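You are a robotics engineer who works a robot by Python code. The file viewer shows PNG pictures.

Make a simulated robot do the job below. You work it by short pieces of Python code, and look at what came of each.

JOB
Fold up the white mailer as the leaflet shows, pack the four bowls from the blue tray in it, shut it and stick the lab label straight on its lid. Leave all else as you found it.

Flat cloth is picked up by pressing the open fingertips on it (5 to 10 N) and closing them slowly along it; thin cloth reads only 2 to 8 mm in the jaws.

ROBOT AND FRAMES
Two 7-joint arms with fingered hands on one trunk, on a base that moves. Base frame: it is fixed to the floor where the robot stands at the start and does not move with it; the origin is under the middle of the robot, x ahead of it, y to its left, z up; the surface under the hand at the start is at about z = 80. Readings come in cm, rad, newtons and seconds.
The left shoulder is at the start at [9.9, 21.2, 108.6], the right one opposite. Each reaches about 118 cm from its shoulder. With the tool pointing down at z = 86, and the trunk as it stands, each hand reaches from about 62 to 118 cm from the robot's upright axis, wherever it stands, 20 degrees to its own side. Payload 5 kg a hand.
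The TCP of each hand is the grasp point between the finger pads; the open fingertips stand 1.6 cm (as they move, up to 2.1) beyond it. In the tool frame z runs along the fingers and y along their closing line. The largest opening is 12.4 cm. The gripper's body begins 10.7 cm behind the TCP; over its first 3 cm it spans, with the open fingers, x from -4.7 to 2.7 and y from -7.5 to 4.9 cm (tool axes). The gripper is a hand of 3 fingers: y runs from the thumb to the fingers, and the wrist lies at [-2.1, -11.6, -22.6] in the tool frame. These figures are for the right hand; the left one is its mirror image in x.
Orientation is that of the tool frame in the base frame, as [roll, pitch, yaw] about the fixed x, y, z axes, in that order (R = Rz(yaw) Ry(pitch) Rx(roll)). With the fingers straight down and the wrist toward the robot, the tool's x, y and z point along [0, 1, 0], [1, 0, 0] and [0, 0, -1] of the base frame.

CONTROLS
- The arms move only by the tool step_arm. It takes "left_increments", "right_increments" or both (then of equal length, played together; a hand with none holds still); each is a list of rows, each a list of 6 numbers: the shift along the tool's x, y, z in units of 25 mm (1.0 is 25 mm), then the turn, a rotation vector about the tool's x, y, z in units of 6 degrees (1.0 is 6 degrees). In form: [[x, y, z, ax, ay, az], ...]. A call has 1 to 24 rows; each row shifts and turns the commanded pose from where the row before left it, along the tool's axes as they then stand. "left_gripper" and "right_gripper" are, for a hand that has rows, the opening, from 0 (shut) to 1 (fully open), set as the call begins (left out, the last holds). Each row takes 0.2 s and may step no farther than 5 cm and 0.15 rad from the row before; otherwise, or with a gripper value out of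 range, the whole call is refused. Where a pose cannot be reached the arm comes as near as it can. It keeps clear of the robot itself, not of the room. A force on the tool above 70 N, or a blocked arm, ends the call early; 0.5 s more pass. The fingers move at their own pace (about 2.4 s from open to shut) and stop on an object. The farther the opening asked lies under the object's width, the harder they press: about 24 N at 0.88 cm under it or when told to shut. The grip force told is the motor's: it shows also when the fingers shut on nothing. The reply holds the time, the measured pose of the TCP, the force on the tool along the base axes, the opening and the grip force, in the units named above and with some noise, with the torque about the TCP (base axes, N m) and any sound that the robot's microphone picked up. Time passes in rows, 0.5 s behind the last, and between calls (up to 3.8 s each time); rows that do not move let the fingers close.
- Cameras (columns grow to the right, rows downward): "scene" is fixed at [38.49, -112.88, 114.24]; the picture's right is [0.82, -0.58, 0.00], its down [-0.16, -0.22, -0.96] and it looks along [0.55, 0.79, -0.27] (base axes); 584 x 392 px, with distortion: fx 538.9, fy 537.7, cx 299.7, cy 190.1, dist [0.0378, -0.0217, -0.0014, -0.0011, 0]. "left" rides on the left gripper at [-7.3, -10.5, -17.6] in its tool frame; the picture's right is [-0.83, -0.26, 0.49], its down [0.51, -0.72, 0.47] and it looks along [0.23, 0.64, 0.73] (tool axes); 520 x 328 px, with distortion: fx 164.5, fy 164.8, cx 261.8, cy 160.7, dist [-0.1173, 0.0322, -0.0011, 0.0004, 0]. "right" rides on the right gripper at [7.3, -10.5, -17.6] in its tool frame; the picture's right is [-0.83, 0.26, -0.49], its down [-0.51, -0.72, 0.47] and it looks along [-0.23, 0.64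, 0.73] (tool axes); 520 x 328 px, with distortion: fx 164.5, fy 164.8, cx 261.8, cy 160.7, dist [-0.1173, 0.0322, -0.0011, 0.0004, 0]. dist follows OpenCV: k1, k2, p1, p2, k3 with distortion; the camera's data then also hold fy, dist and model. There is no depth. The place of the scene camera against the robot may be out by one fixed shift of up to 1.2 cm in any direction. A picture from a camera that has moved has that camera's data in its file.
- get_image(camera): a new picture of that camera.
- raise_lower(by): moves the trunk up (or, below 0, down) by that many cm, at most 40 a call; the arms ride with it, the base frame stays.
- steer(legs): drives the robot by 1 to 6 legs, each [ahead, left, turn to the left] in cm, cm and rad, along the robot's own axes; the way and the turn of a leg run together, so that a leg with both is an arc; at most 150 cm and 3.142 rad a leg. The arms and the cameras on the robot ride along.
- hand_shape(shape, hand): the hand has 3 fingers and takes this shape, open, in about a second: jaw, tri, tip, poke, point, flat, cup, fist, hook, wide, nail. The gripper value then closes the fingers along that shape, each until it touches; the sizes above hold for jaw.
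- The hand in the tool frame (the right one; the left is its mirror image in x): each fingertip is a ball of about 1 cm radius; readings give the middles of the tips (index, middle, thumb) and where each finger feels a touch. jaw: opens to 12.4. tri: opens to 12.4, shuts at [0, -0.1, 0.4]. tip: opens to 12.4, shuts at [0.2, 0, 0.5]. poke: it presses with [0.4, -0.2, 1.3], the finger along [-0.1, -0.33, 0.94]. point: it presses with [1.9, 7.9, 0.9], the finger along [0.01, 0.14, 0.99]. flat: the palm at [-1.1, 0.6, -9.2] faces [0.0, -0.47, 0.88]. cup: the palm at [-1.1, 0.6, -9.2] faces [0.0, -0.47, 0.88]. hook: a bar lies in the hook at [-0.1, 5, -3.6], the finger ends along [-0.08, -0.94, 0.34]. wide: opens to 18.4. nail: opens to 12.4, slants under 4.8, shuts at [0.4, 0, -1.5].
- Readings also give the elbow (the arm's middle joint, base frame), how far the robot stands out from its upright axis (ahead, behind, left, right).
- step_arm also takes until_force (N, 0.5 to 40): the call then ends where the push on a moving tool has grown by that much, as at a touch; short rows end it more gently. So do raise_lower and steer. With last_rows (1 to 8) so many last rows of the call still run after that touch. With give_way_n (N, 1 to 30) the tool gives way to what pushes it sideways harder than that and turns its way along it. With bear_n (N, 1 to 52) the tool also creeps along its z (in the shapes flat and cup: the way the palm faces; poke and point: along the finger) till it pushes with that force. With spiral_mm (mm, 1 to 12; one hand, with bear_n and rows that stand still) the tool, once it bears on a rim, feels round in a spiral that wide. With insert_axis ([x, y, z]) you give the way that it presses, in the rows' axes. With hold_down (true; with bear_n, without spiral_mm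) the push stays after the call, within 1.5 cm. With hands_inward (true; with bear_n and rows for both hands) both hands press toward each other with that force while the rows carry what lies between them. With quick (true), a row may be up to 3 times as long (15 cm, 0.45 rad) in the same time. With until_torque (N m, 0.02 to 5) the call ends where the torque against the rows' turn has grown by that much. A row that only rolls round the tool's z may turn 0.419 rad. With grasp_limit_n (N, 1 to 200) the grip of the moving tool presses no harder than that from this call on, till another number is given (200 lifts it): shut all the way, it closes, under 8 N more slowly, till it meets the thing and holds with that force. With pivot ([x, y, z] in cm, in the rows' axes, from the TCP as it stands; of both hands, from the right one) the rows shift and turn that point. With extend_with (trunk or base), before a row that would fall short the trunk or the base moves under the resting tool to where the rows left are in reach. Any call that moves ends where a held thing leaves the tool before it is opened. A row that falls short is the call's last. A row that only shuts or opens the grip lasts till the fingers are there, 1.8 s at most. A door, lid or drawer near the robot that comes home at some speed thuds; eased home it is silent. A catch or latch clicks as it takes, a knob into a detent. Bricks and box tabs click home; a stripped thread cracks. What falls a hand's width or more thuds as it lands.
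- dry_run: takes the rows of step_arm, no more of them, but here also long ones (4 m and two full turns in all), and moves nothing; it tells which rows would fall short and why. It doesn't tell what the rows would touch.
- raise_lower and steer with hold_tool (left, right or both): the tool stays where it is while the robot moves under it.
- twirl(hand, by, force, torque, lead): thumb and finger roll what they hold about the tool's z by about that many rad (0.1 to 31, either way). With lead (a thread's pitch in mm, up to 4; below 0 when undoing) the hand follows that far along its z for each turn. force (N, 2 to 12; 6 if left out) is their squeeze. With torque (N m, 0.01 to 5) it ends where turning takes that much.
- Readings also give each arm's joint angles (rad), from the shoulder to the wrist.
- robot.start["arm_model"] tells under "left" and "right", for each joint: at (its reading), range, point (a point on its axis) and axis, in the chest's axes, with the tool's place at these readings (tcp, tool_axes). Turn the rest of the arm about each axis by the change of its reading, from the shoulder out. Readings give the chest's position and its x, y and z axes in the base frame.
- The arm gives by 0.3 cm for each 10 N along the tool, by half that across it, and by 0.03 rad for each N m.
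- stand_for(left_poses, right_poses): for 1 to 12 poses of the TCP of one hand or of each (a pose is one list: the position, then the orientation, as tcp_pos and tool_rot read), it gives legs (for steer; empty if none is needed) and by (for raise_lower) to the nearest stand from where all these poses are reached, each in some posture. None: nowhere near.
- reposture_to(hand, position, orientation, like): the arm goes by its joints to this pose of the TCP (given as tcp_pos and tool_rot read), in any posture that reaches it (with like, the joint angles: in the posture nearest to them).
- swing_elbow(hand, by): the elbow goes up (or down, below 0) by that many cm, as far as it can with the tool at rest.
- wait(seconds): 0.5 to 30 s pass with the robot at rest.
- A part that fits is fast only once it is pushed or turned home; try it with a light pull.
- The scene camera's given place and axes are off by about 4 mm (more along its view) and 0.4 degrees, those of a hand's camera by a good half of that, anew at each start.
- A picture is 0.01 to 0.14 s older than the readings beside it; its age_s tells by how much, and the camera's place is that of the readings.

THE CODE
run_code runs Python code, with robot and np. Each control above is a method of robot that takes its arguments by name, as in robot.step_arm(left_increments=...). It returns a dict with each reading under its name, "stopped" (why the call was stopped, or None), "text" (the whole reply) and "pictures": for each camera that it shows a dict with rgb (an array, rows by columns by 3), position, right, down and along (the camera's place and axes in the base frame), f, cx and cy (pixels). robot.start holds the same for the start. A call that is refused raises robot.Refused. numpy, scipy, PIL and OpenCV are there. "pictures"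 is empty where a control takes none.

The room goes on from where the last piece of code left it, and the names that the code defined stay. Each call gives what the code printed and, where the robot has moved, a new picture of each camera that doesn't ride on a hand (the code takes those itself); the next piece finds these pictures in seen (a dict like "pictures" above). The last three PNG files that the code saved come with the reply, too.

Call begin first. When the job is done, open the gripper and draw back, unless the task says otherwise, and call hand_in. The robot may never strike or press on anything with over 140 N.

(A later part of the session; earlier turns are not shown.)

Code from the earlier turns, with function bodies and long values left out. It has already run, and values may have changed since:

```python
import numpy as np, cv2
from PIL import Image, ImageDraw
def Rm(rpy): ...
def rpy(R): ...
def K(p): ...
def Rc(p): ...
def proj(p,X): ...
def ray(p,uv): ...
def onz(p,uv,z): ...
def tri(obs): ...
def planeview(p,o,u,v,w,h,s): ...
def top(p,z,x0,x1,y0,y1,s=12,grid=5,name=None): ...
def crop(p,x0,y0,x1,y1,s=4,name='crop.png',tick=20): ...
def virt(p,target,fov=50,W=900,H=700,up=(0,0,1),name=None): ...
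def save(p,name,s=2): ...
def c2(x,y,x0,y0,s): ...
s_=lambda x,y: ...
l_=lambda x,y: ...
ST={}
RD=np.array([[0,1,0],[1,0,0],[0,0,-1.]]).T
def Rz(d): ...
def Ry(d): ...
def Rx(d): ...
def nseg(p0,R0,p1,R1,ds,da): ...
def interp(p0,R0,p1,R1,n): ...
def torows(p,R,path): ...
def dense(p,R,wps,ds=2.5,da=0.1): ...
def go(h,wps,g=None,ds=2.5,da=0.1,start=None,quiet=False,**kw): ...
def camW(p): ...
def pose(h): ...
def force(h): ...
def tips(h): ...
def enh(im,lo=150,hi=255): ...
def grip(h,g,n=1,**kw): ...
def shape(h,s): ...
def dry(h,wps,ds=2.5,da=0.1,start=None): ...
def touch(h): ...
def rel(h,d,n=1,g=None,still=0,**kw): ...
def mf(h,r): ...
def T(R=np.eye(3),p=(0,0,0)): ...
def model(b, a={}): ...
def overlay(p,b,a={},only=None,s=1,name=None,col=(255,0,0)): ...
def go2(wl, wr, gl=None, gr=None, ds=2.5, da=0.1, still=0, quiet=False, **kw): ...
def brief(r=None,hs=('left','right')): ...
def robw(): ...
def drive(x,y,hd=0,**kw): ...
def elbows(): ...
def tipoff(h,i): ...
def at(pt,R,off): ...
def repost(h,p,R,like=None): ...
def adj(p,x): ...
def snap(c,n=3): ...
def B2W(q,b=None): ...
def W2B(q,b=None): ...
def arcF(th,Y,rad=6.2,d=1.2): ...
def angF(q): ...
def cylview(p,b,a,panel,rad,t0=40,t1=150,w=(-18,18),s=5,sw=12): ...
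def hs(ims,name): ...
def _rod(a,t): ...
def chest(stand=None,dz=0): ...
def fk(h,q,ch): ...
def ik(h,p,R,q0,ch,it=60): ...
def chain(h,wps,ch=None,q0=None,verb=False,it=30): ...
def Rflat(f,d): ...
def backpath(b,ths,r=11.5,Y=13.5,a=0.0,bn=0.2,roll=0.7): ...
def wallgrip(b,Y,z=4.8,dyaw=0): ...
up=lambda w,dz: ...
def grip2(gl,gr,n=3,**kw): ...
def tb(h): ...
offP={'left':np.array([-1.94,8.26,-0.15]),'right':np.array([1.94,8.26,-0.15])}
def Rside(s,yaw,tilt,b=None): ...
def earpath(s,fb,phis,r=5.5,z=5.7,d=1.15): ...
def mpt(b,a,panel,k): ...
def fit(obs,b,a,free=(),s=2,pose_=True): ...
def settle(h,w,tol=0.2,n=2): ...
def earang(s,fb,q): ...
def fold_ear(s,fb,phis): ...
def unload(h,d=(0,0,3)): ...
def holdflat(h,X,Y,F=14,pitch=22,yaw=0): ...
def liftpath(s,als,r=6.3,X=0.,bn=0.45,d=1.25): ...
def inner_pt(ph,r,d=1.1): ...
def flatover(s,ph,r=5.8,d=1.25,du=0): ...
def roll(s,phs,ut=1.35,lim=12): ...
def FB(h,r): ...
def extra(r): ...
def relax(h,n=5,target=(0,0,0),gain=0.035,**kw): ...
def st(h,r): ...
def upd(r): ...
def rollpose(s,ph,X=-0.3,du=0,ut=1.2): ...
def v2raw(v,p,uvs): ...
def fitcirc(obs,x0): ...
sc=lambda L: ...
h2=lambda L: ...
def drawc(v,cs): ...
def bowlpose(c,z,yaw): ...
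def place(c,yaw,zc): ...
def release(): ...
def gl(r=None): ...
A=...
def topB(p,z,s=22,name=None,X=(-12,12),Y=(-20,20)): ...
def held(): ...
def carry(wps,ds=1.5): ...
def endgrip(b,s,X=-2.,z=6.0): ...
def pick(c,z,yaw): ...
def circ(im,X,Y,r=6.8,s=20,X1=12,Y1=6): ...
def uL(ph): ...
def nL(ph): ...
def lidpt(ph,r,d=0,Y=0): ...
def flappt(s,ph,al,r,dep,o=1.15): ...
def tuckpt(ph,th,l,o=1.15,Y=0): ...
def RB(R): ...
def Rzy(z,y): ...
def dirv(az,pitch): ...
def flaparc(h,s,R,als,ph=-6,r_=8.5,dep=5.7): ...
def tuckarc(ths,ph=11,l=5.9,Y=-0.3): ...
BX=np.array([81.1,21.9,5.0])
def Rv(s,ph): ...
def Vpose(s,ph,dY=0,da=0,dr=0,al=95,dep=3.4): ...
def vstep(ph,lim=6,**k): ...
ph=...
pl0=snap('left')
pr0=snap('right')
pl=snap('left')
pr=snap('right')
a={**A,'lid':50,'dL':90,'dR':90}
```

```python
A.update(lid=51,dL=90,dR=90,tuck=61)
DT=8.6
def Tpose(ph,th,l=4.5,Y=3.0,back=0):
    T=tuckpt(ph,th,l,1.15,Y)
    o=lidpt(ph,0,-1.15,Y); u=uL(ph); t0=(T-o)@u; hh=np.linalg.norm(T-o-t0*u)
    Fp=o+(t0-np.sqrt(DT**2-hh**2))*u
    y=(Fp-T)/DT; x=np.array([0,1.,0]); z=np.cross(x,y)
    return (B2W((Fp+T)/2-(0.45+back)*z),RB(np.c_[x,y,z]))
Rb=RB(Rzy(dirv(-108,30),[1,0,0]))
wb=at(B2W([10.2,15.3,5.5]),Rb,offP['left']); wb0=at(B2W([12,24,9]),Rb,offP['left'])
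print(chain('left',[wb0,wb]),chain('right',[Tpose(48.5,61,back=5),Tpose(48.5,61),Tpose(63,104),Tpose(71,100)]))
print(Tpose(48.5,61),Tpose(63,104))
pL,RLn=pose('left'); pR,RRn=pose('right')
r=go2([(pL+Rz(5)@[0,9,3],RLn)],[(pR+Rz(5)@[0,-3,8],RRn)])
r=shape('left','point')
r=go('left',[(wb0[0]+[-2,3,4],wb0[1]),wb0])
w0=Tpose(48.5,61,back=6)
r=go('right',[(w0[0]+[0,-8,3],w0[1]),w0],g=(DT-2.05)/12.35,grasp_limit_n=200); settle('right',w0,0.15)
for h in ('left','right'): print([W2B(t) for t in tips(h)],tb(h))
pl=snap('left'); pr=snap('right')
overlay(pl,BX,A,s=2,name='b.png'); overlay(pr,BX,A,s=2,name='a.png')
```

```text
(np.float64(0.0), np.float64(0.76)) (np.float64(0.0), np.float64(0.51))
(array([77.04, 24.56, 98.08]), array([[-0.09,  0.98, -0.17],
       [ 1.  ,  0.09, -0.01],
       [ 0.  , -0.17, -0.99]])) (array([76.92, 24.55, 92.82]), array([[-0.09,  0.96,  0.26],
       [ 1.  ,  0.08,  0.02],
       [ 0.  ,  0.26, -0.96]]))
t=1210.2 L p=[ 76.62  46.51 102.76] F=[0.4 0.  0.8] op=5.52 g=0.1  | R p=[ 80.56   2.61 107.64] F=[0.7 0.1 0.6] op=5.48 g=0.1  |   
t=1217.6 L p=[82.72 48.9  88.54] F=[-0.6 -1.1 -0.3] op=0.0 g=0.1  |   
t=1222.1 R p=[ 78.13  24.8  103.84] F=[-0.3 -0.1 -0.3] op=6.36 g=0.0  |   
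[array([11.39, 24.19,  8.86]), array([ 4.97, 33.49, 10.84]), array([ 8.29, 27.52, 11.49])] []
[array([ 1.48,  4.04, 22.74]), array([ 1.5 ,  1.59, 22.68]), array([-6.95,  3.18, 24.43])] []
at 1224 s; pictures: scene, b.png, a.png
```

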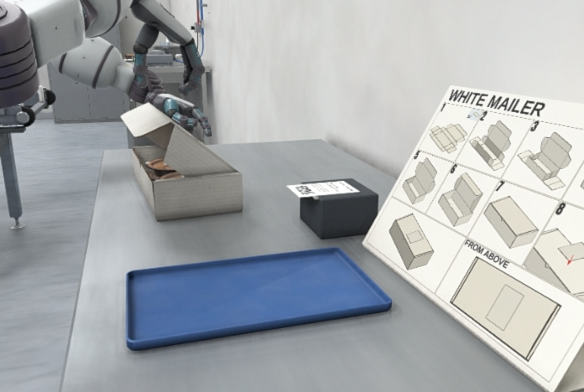

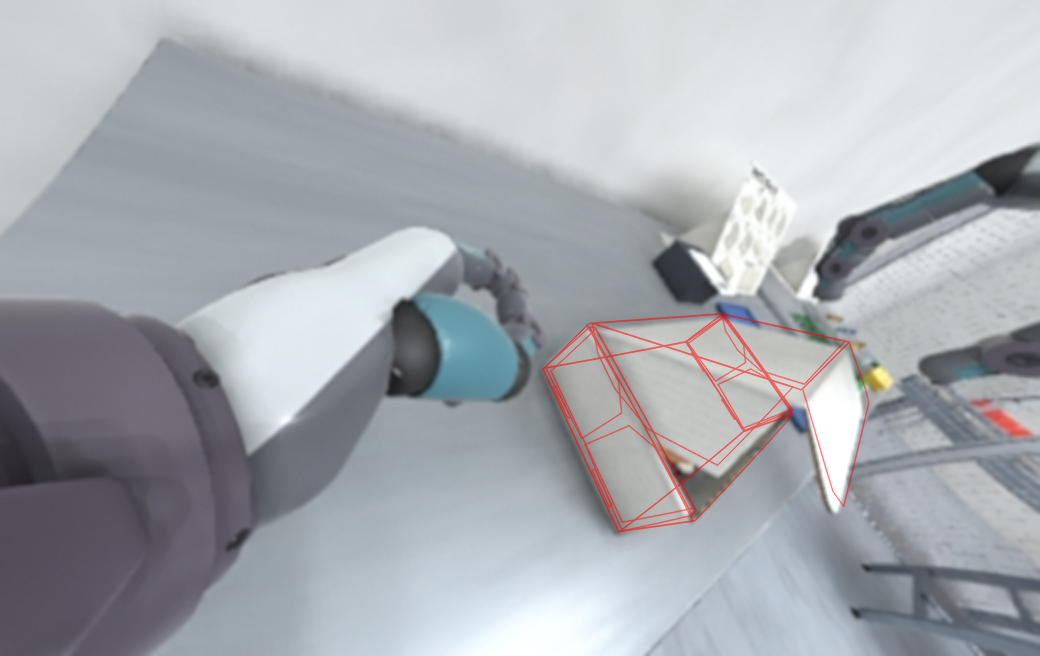

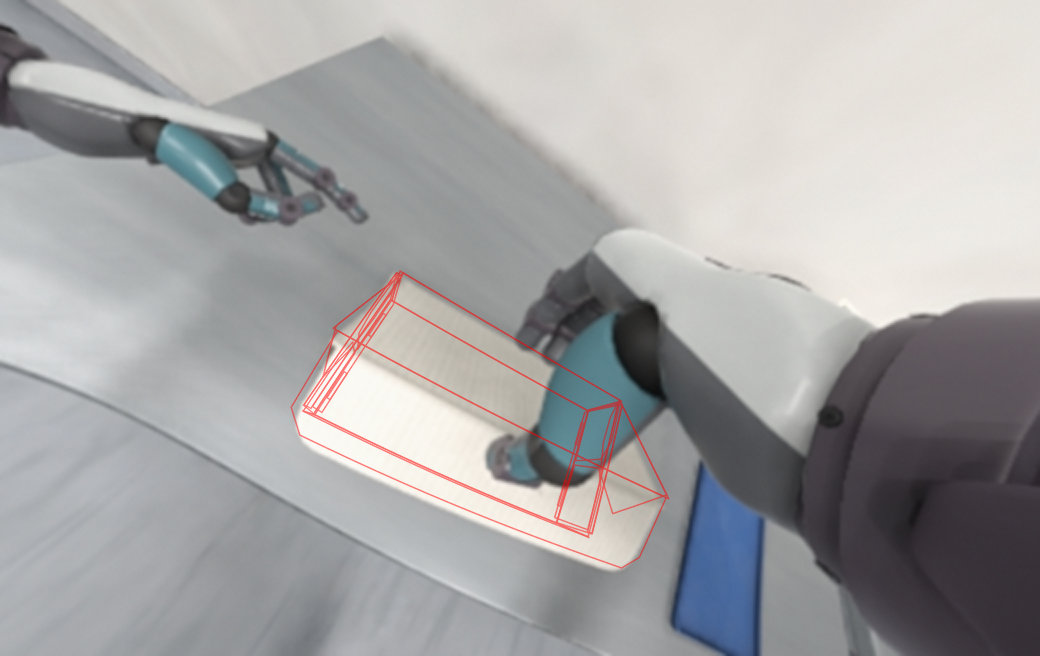

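```python
wb1=at(B2W([11.2,15.3,5.5]),Rb,offP['left'])
r=go('left',[wb1],ds=0.8,until_force=2.5); assert not r['stopped']; settle('left',wb1,0.15)
print([W2B(t) for t in tips('left')],tb('left'))
for i in range(8):
    r=rel('left',Rz(5)@[-0.25,0,0],1,still=2)
    if tb('left'): break
print([W2B(t) for t in tips('left')],tb('left'),FB('left',r))
def tstep(ph,th,lim=14,**k):
    w=Tpose(ph,th,**k)
    r=go('right',[w,w,w],ds=0.6,da=0.05,quiet=True)
    fl,fr=FB('left',r),FB('right',r)
    print(ph,th,'FL',fl,'FR',fr,'op',ST['right_opening'] if 'right_opening' in ST else '',r['stopped']); print('   TL',tb('left'),'TR',tb('right'))
    return (not r['stopped']) and max(np.linalg.norm(fl),np.linalg.norm(fr))<lim
ok=tstep(50,60,back=1) and tstep(51,66) and tstep(53,78) and tstep(56,90) and tstep(59,100)
pl=snap('left'); pr=snap('right'); a={**A,'lid':61.5,'tuck':100}
overlay(pl,BX,a,s=2,name='b.png'); overlay(snap('scene'),BX,a,s=2,name='a.png'); virt(pl,B2W([-7,14,10]),fov=50,W=800,H=700,name='c.png')
```

```text
t=1228.2 L p=[82.84 40.13 84.99] F=[0.1 0.8 0. ] op=0.0 g=0.1  |   
[array([10.81, 15.28,  5.39]), array([ 4.39, 24.57,  7.37]), array([ 7.71, 18.61,  8.02])] []
[array([ 9.14, 15.25,  5.37]), array([ 2.7 , 24.54,  7.33]), array([ 6.03, 18.58,  7.99])] [[8.3, 17.1, 6.5]] [0.9 0.  0.2]
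50 60 FL [ 1.2 -0.1  0.2] FR [-0.2  0.3  1.2] op 6.5 None
   TL [[8.3, 15.2, 5.4]] TR [[-8.0, 2.8, 18.0]]
51 66 FL [1.4 0.3 0.5] FR [-1.2 -0.9  2.1] op 6.62 None
   TL [[8.2, 15.3, 5.3]] TR [[-8.2, 3.2, 16.5]]
53 78 FL [ 2.   0.1 -0.4] FR [-2.9  0.9  2.7] op 6.58 None
   TL [[8.2, 15.2, 5.4]] TR [[-8.0, 3.0, 15.0]]
56 90 FL [ 2.1 -0.1 -0.2] FR [-4.5  0.5  3.4] op 6.56 None
   TL [[8.2, 17.0, 6.4]] TR [[-7.9, 3.0, 13.6]]
59 100 FL [ 2.4 -0.6 -1.2] FR [-5.9  0.7  3.5] op 6.53 None
   TL [[8.2, 16.9, 6.5]] TR [[-7.3, 3.1, 12.3]]
at 1241 s; pictures: scene, b.png, a.png, c.png
```

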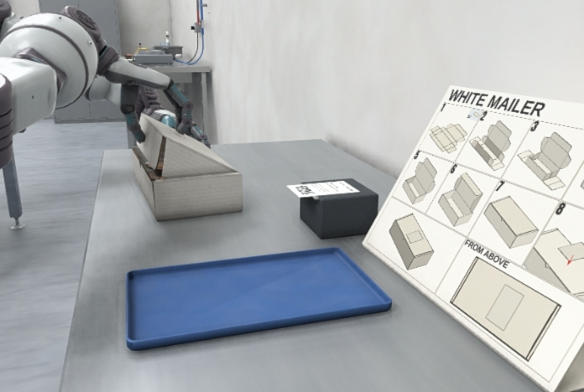

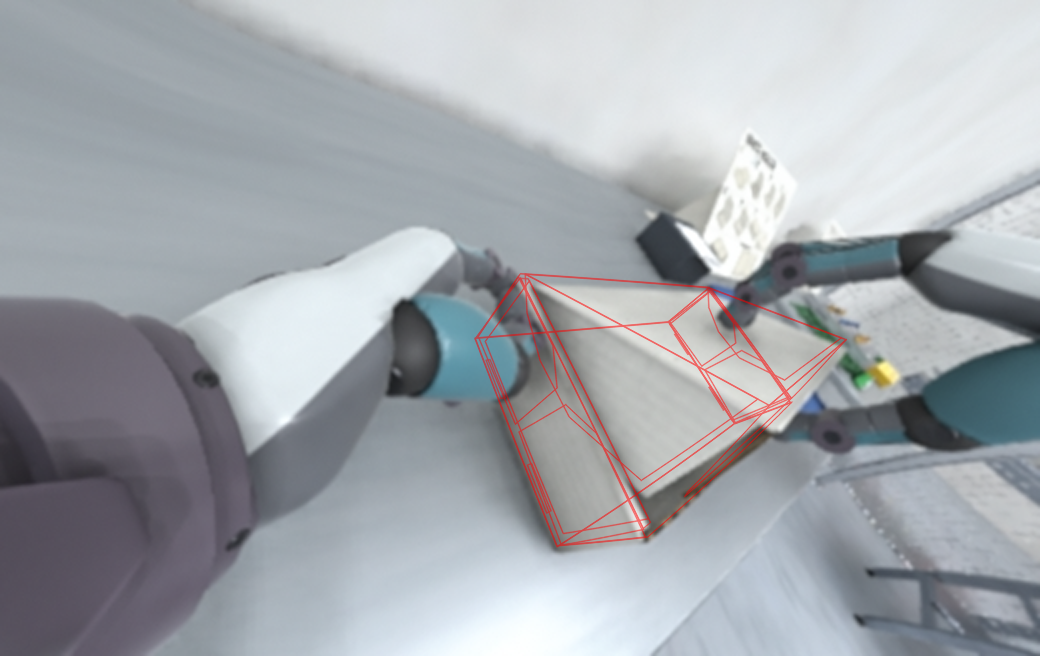

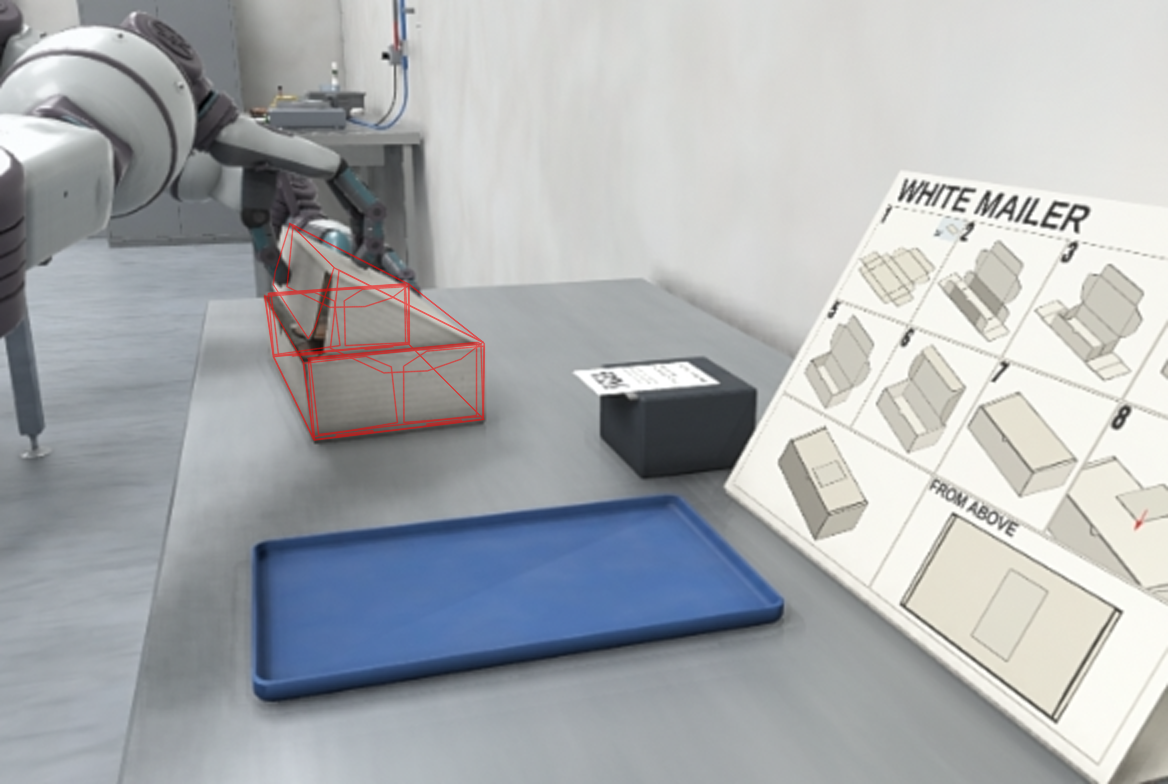

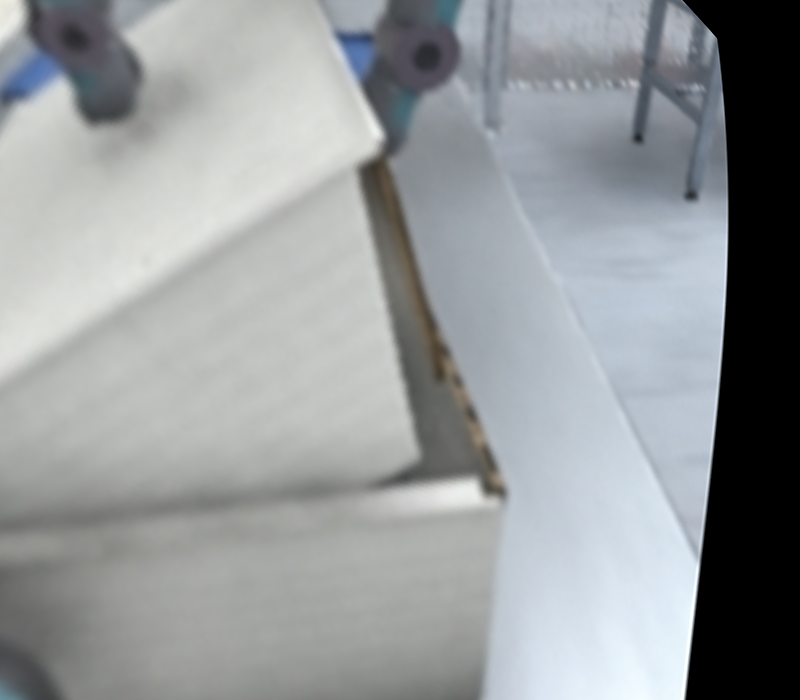

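```python
ok=tstep(60,103) and tstep(63,103) and tstep(66,102)
pl=snap('left'); pr=snap('right')
virt(pl,B2W([-7,14,10]),fov=50,W=800,H=700,name='c.png'); save(pr,'b.png'); virt(snap('scene'),B2W([-4,-10,9]),fov=18,W=800,H=600,name='a.png')
```

```text
60 103 FL [ 3.1 -0.2 -0.9] FR [-6.4  1.2  4.1] op 6.58 None
   TL [[8.2, 16.9, 6.5]] TR [[-7.2, 2.9, 12.0]]
63 103 FL [ 3.3  1.  -0.1] FR [-4.3 -0.7  2.5] op 6.49 None
   TL [[8.4, 15.3, 5.6]] TR [[-7.1, 2.8, 11.0]]
66 102 FL [3.3 0.8 0.3] FR [-3.2 -0.   2.8] op 6.52 None
   TL [[8.3, 15.4, 5.5]] TR [[-7.2, 3.1, 10.3]]
at 1244 s; pictures: scene, c.png, b.png, a.png
```

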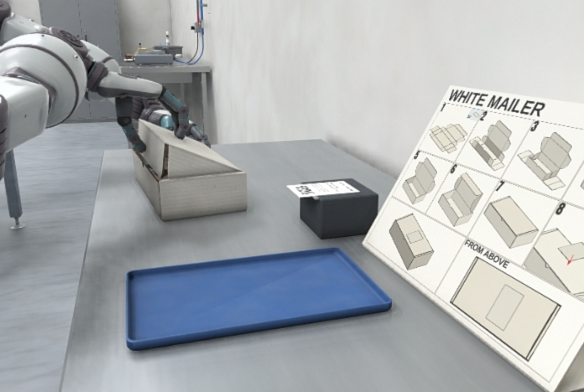

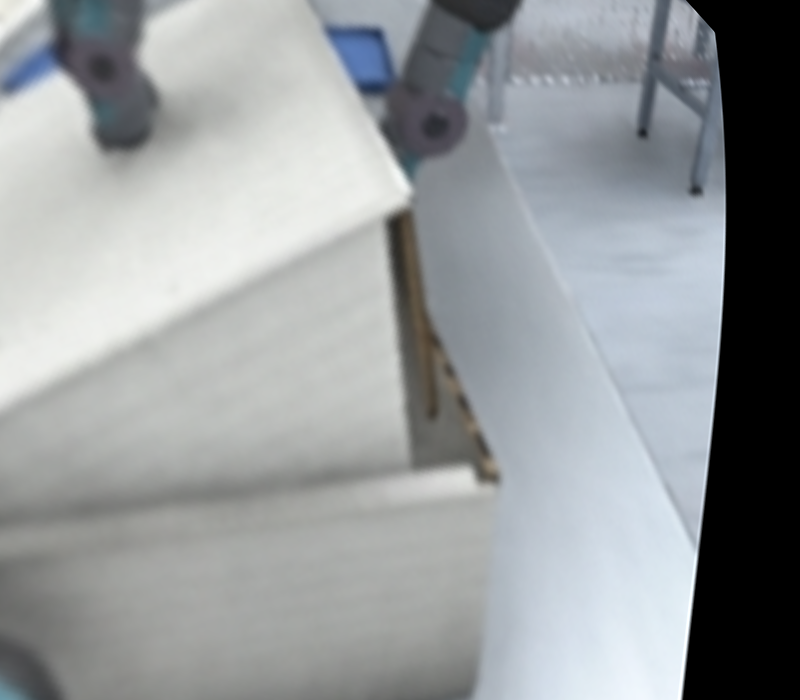

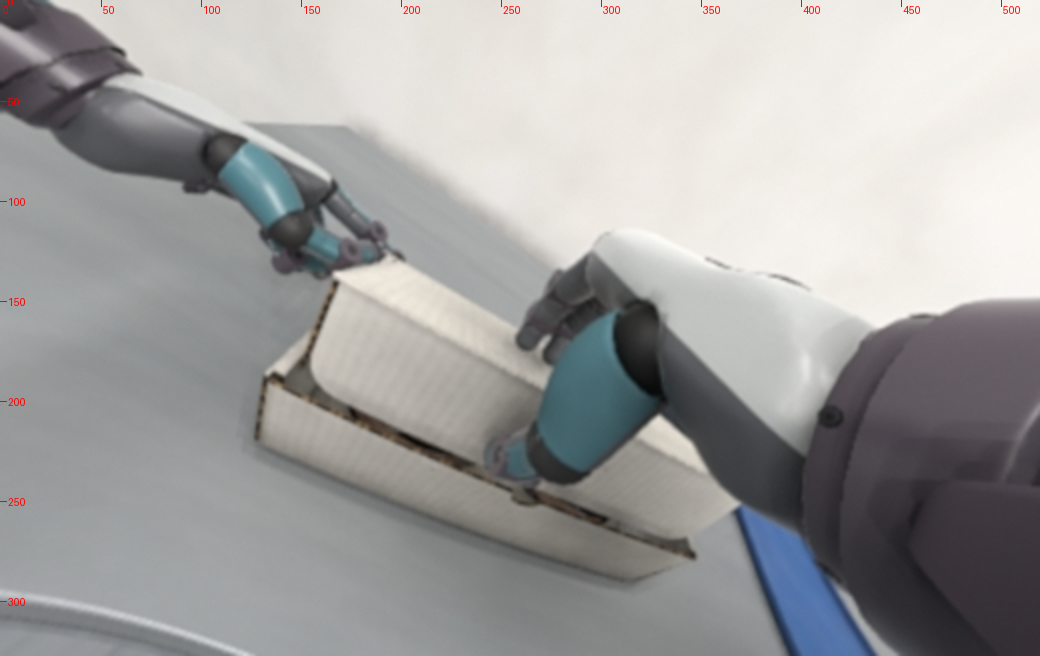

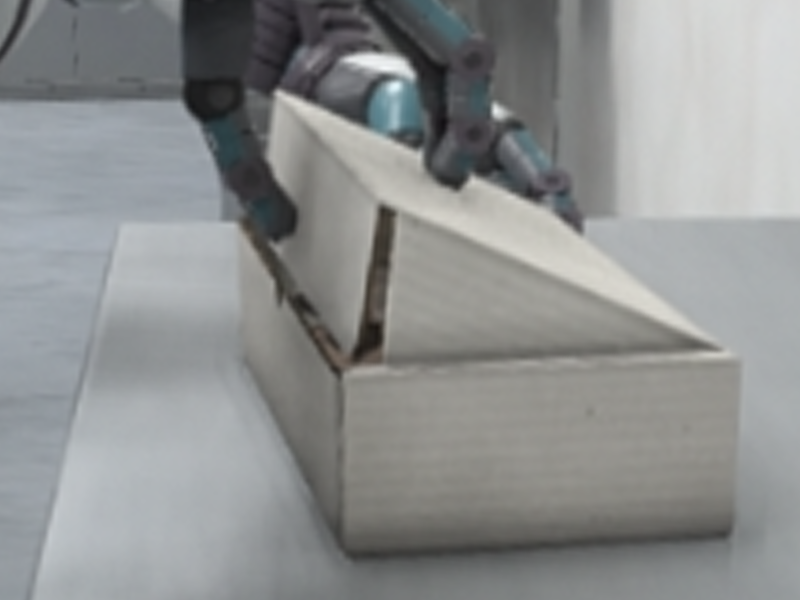

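```python
ok=tstep(68.5,101) and tstep(70.5,99)
pl=snap('left'); pr=snap('right')
virt(pl,B2W([-7,14,10]),fov=50,W=800,H=700,name='c.png'); save(pr,'b.png'); virt(snap('scene'),B2W([-4,-10,9]),fov=18,W=800,H=600,name='a.png')
print([W2B(t) for t in tips('right')])
```

```text
68.5 101 FL [3.7 1.  0.3] FR [-2.3 -0.4  2.7] op 6.59 None
   TL [[8.4, 15.3, 5.5]] TR [[-0.3, 1.1, 11.7], [-7.6, 3.1, 9.6]]
70.5 99 FL [3.3 0.1 0.3] FR [-1.5  1.3  2.7] op 6.65 None
   TL [[8.4, 15.4, 5.4]] TR [[-1.0, 3.8, 11.5], [-0.6, 0.9, 11.4], [-8.0, 3.0, 9.1]]
[array([-0.71,  3.92, 12.38]), array([-0.73,  1.53, 12.41]), array([-8.98,  3.09,  9.19])]
at 1247 s; pictures: scene, c.png, b.png, a.png
```

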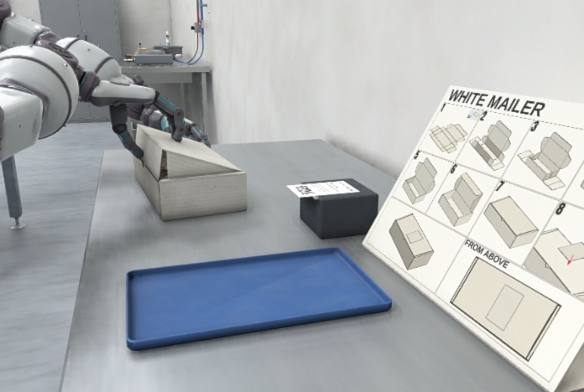

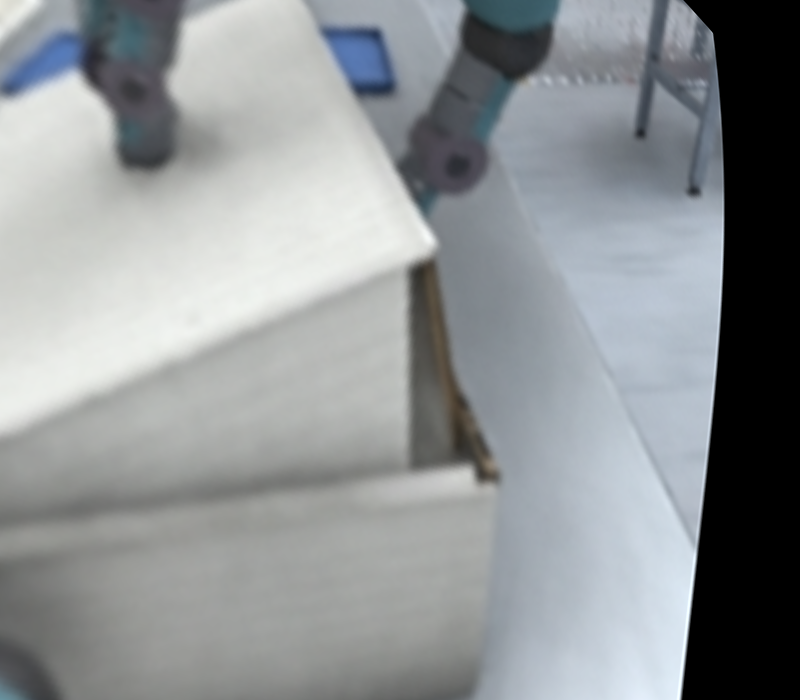

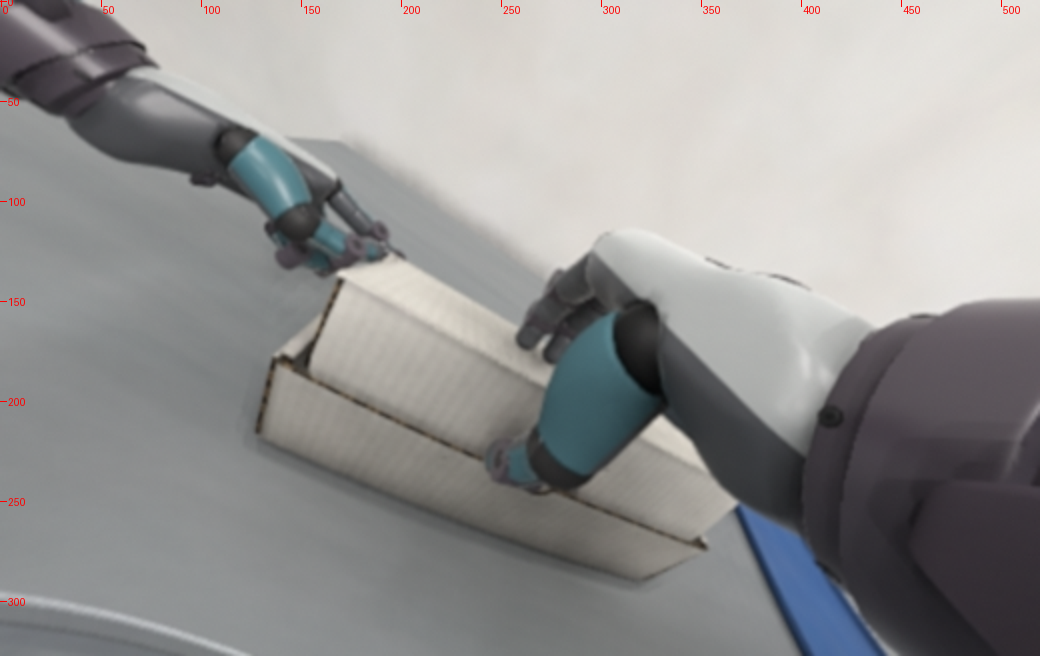

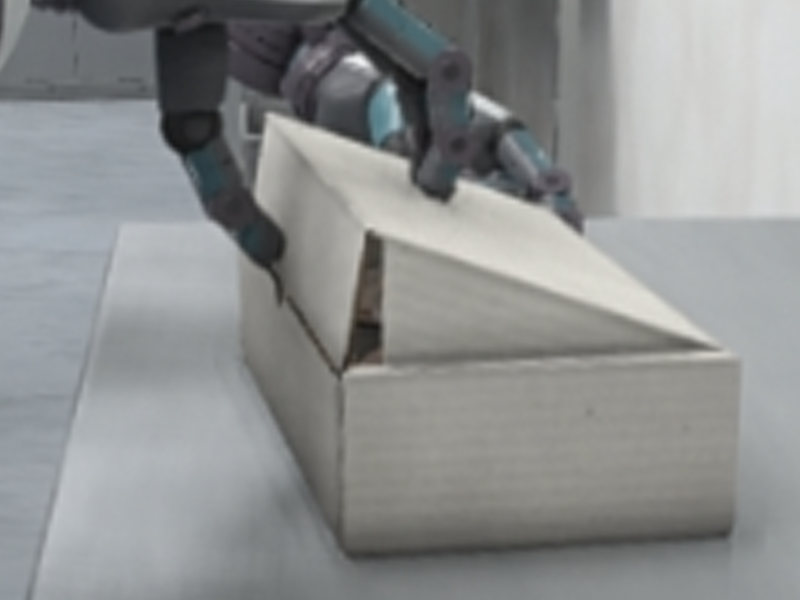

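```python
r=rel('right',Rz(6)@(uL(70)*3.5),6,still=2); print(FB('right',r),tb('right'))
r=rel('left',Rz(5)@[1.5,0,0],2); r=rel('left',Rz(5)@[0,8,3],4,still=1)
for i in range(12):
    z=np.mean([W2B(t)[2] for t in tips('right')[:2]])
    if z<8.9: break
    r=rel('right',Rz(6)@[-0.08,0,-0.5],2,still=3); f=FB('right',r)
    print(round(z-0.5,2),f,tb('right'))
    if f[2]>9 or r['stopped']: break
pl=snap('left'); pr=snap('right')
virt(pl,B2W([-2,10,8]),fov=60,W=800,H=700,name='c.png'); save(pr,'b.png'); virt(snap('scene'),B2W([-4,-10,9]),fov=18,W=800,H=600,name='a.png')
```

```text
[ 2.7 -0.1  3.1] [[-3.6, 0.8, 12.4]]
13.01 [-0.1  0.5  3.1] [[-3.9, 0.9, 12.2]]
12.73 [ 0.1 -0.1  3.3] [[-3.6, 0.8, 11.6]]
12.13 [0.6 1.3 2.9] [[-3.8, 0.9, 11.0]]
11.57 [0.7 1.2 3.1] [[-4.1, 0.8, 10.4]]
10.94 [-0.1  0.4  2.5] [[-4.0, 0.9, 10.0]]
10.57 [-0.1  0.   3. ] [[-4.2, 1.1, 9.4]]
10.0 [-0.1  0.3  1.4] [[-4.1, 1.0, 9.0]]
9.63 [-0.1 -0.1  2.5] [[-4.1, 1.3, 8.5]]
9.08 [ 1.4 -0.2  2.4] [[-4.3, 1.5, 8.0]]
8.57 [ 0.6 -0.4  4.1] [[-4.4, 1.5, 7.6]]
at 1262 s; pictures: scene, c.png, b.png, a.png
```

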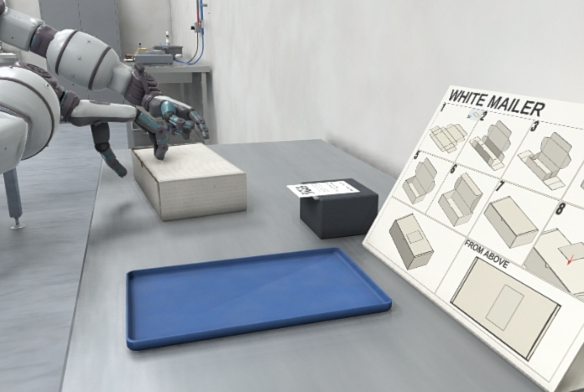

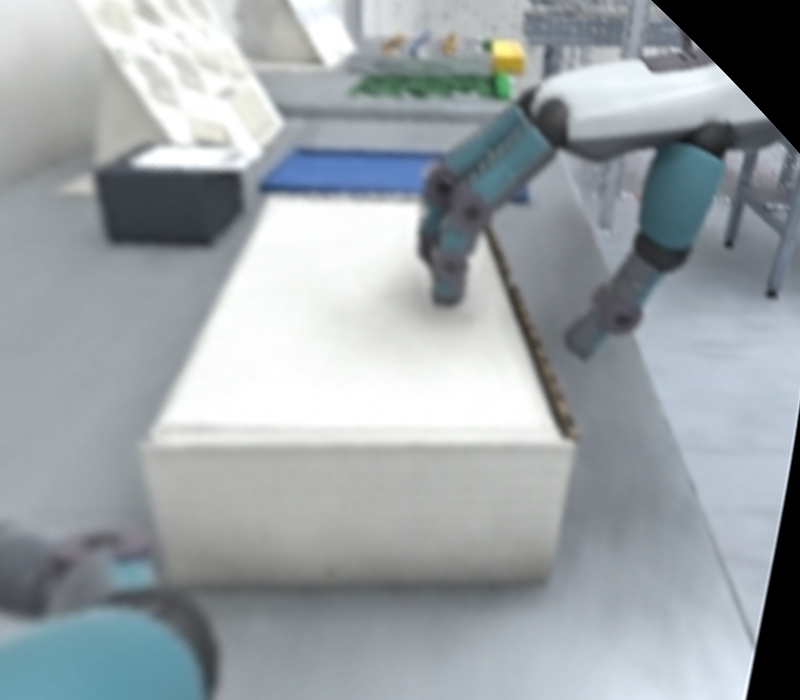

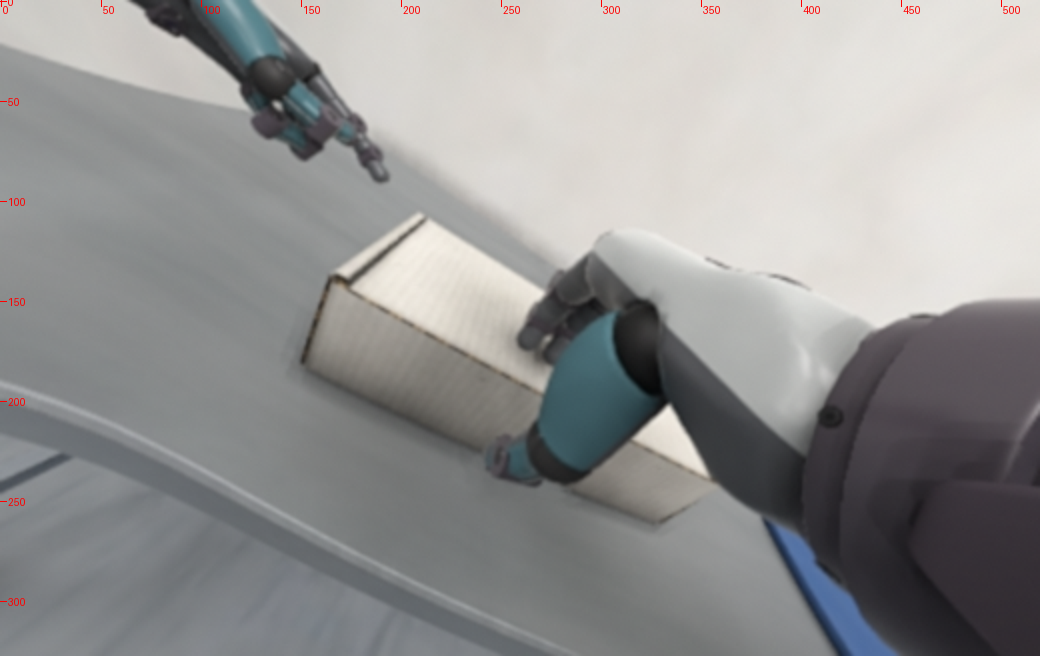

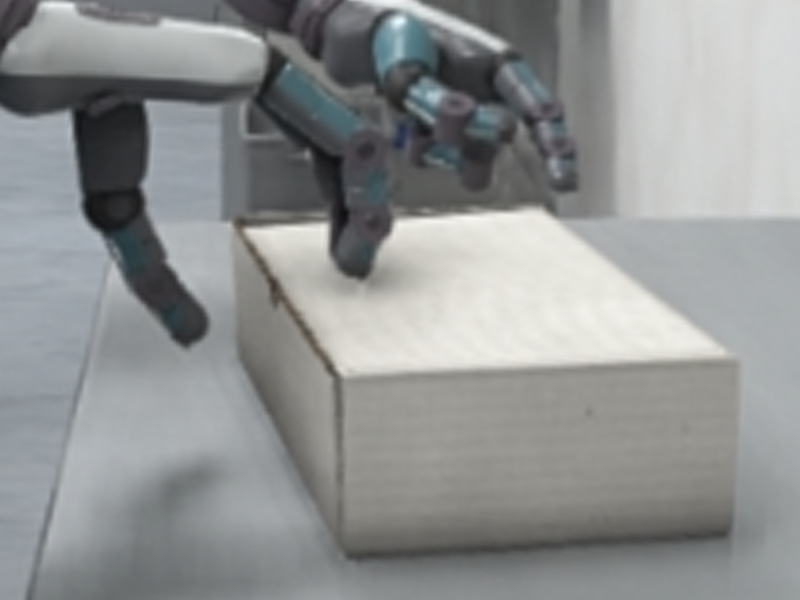

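```python
for i in range(3):
    r=rel('right',[0,0,-0.15],1,still=3); f=FB('right',r); print(f,tb('right'))
    if f[2]>6.5: break
r=upd(robot.wait(seconds=2))
for i in range(6):
    r=rel('right',[0,0,0.2],1,still=3); f=FB('right',r); print(f,tb('right'),W2B(tips('right')[1]))
r=rel('right',[0,0,7],5,still=2)
r=upd(robot.wait(seconds=8))
pl=snap('left'); pr=snap('right')
virt(pl,B2W([-2,10,8]),fov=60,W=800,H=700,name='c.png'); save(pr,'b.png'); virt(snap('scene'),B2W([-4,-10,9]),fov=18,W=800,H=600,name='a.png')
```

```text
[ 0.7 -0.2  6.2] [[-4.4, 1.5, 7.7]]
[ 0.6 -0.8  8.6] [[-4.4, 1.6, 7.5]]
[ 1.2 -0.3  6.1] [[-4.4, 1.6, 7.6]] [-4.65  1.29  8.67]
[ 1.8 -0.4  4.1] [[-4.7, 1.6, 7.6]] [-4.93  1.35  8.72]
[0.2 0.1 0.7] [] [-4.66  1.36  9.01]
[0. 0. 0.] [] [-4.81  1.41  8.98]
[ 0.   0.2 -0.3] [] [-4.68  1.35  9.16]
[ 0.   0.  -0.2] [] [-4.6   1.24  9.46]
at 1283 s; pictures: scene, c.png, b.png, a.png
```

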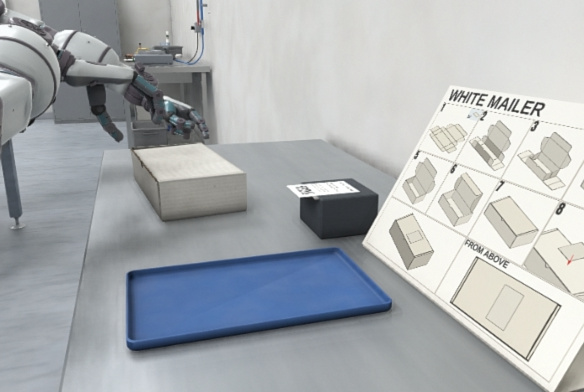

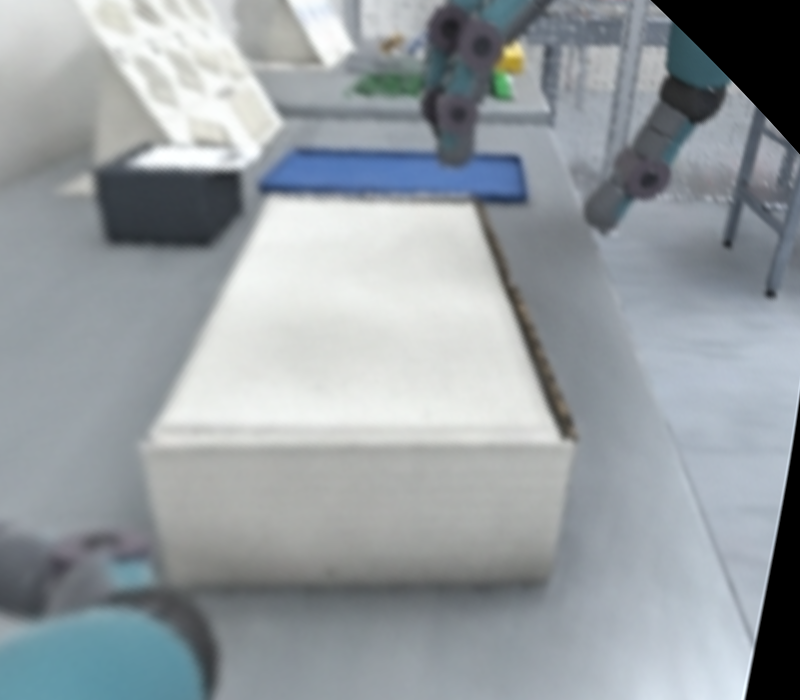

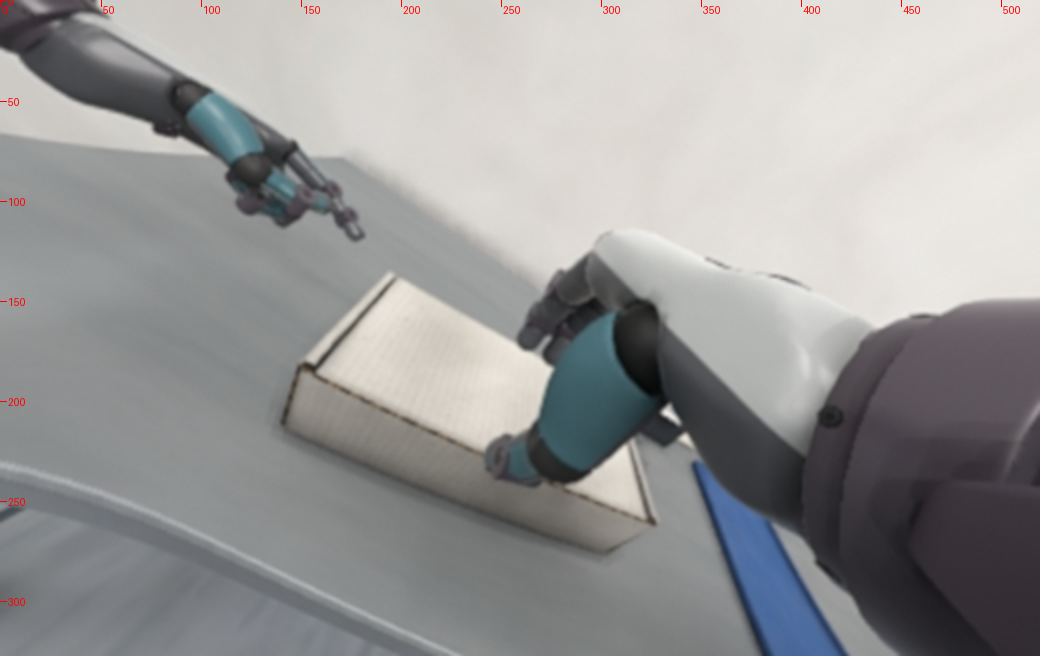

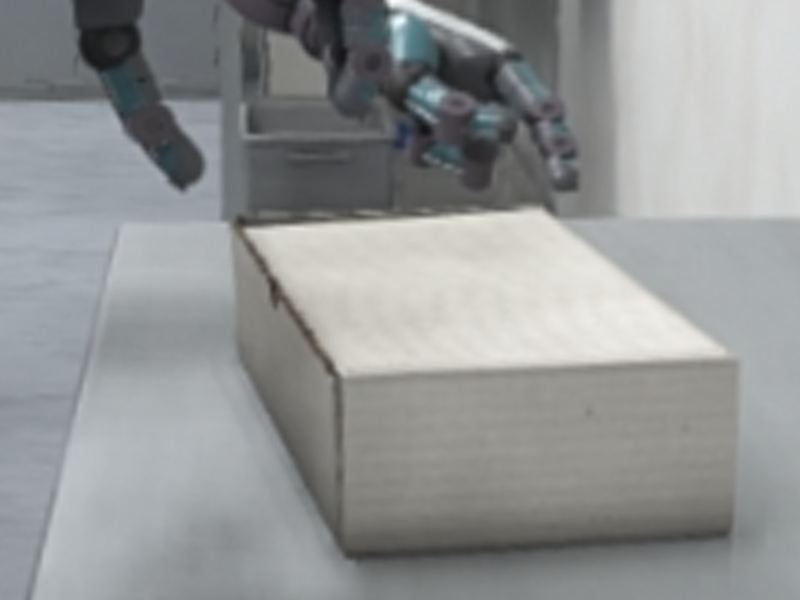

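```python
A.update(lid=93,tuck=86)
r=go('left',[(pose('left')[0]+[-3,5,8],pose('left')[1])])
r=shape('left','jaw')
r=go('right',[(np.array([80,5,102.]),Rz(5)@RD),(np.array([95,-14,101.]),RD)],g=0.5)
pr=snap('right',6); ps=snap('scene',6)
save(pr,'a.png'); top(pr,87.1,94,115,-17,1,s=40,grid=1,name='b.png'); virt(ps,[102,-8,86],fov=12,W=900,H=600,name='c.png')
```

```text
t=1284.2 L p=[78.86 53.02 95.92] F=[-0.3  0.2  0.3] op=0.02 g=0.0  |   
t=1289.9 R p=[ 95.13 -13.94 101.01] F=[-0.1  0.1  0.3] op=6.19 g=0.1  |
at 1299 s; pictures: scene, a.png, b.png, c.png
```

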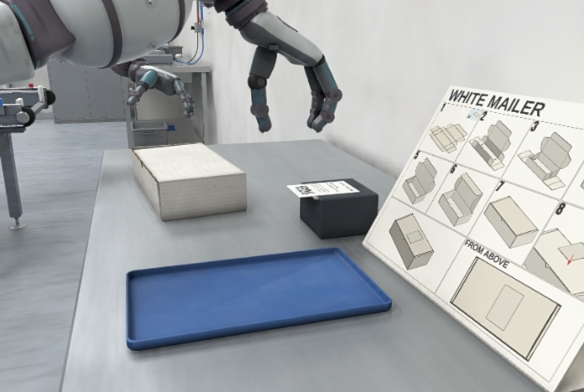

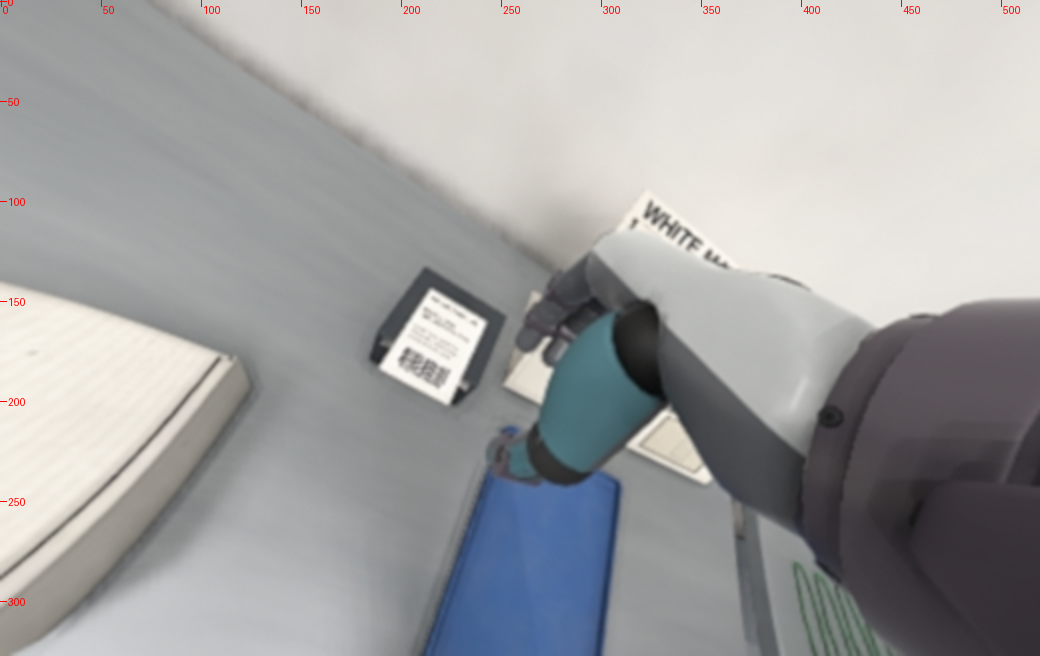

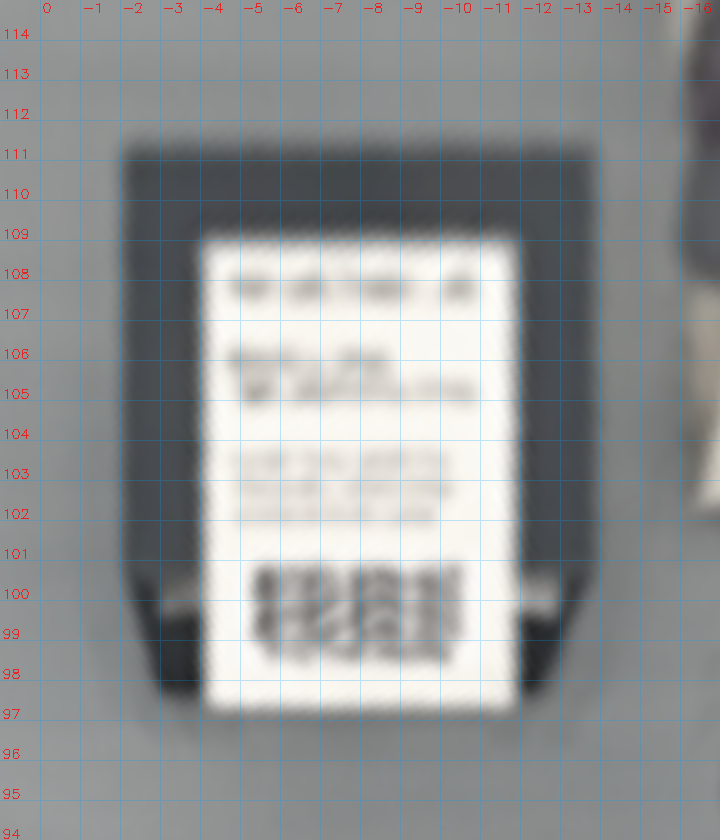

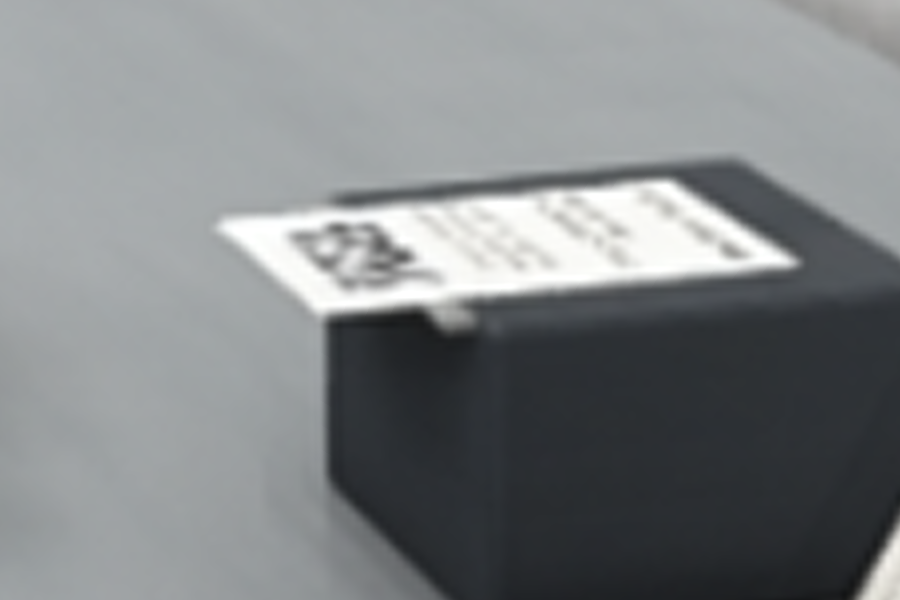

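```python
im=ps['rgb']; big=cv2.resize(np.ascontiguousarray(im[200:375,425:584]).astype(np.uint8),None,fx=6,fy=6,interpolation=cv2.INTER_CUBIC); Image.fromarray(big).save('a.png')
def Rpu(yaw,pitch): return Rzy(dirv(yaw,pitch),[0,0,-1])
wpk=(np.array([97.9,-8,87.1]),Rpu(0,6))
wpl=(B2W([-5.5,-2,11.5]),Rpu(7,20))
mid=[(np.array([85,-12,103.]),Rzy(dirv(0,45),[1,0,1])),(np.array([85,-12,103.]),Rzy(dirv(0,30),[0,-1,0])),(np.array([85,-10,100.]),Rpu(0,10))]
print(chain('right',mid+[wpk,up(wpk,8),up(wpl,4),wpl],verb=True))
print(dry('right',mid+[wpk]))
```

```text
[ 1.51  0.97 -0.9   2.02  0.1  -0.97  1.15] 0.0 0.49 elb [ 31. -45. 100.] wr [ 61. -14. 111.]
[ 1.18  0.04 -0.19  1.92 -0.67 -1.62  1.77] 0.0 0.39 elb [37. -9. 79.] wr [ 64.  -0. 112.]
[ 1.27 -0.36  0.3   1.93 -0.33 -1.76  2.74] 0.0 0.04 elb [38.  8. 84.] wr [ 65.  -8. 115.]
[ 1.27 -0.35  0.38  1.51 -0.28 -1.28  2.79] 0.0 0.05 elb [38.  7. 83.] wr [ 77.  -6. 101.]
[ 1.35 -0.35  0.36  1.55 -0.32 -1.4   2.8 ] 0.0 0.05 elb [41.  8. 86.] wr [ 77.  -6. 109.]
[ 1.06 -0.4  -0.25  1.92 -0.47 -1.92  3.  ] 9.6 0.0 elb [30. 12. 79.] wr [ 60.  17. 112.]
[ 0.99 -0.4  -0.24  1.92 -0.47 -1.85  3.  ] 9.3 0.0 elb [28. 12. 78.] wr [ 59.  17. 108.]
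(np.float64(9.6), np.float64(0.0))
right ['every row is in reach', 'right fingertips at the last pose, as now bent (base frame): [[90.9, -37.8, 83.0], [91.7, -35.4, 83.0], [91.8, -37.2, 91.3]]']
{'stopped': None, 'text': 'every row is in reach\nright fingertips at the last pose, as now bent (base frame): [[90.9, -37.8, 83.0], [91.7, -35.4, 83.0], [91.8, -37.2, 91.3]]', 'every row is in reach': '', 'right fingertips at the last pose, as now bent (base frame)': [[90.9, -37.8, 83.0], [91.7, -35.4, 83.0], [91.8, -37.2, 91.3]], 'pictures': {}}
at 1301 s; pictures: scene, a.png
```

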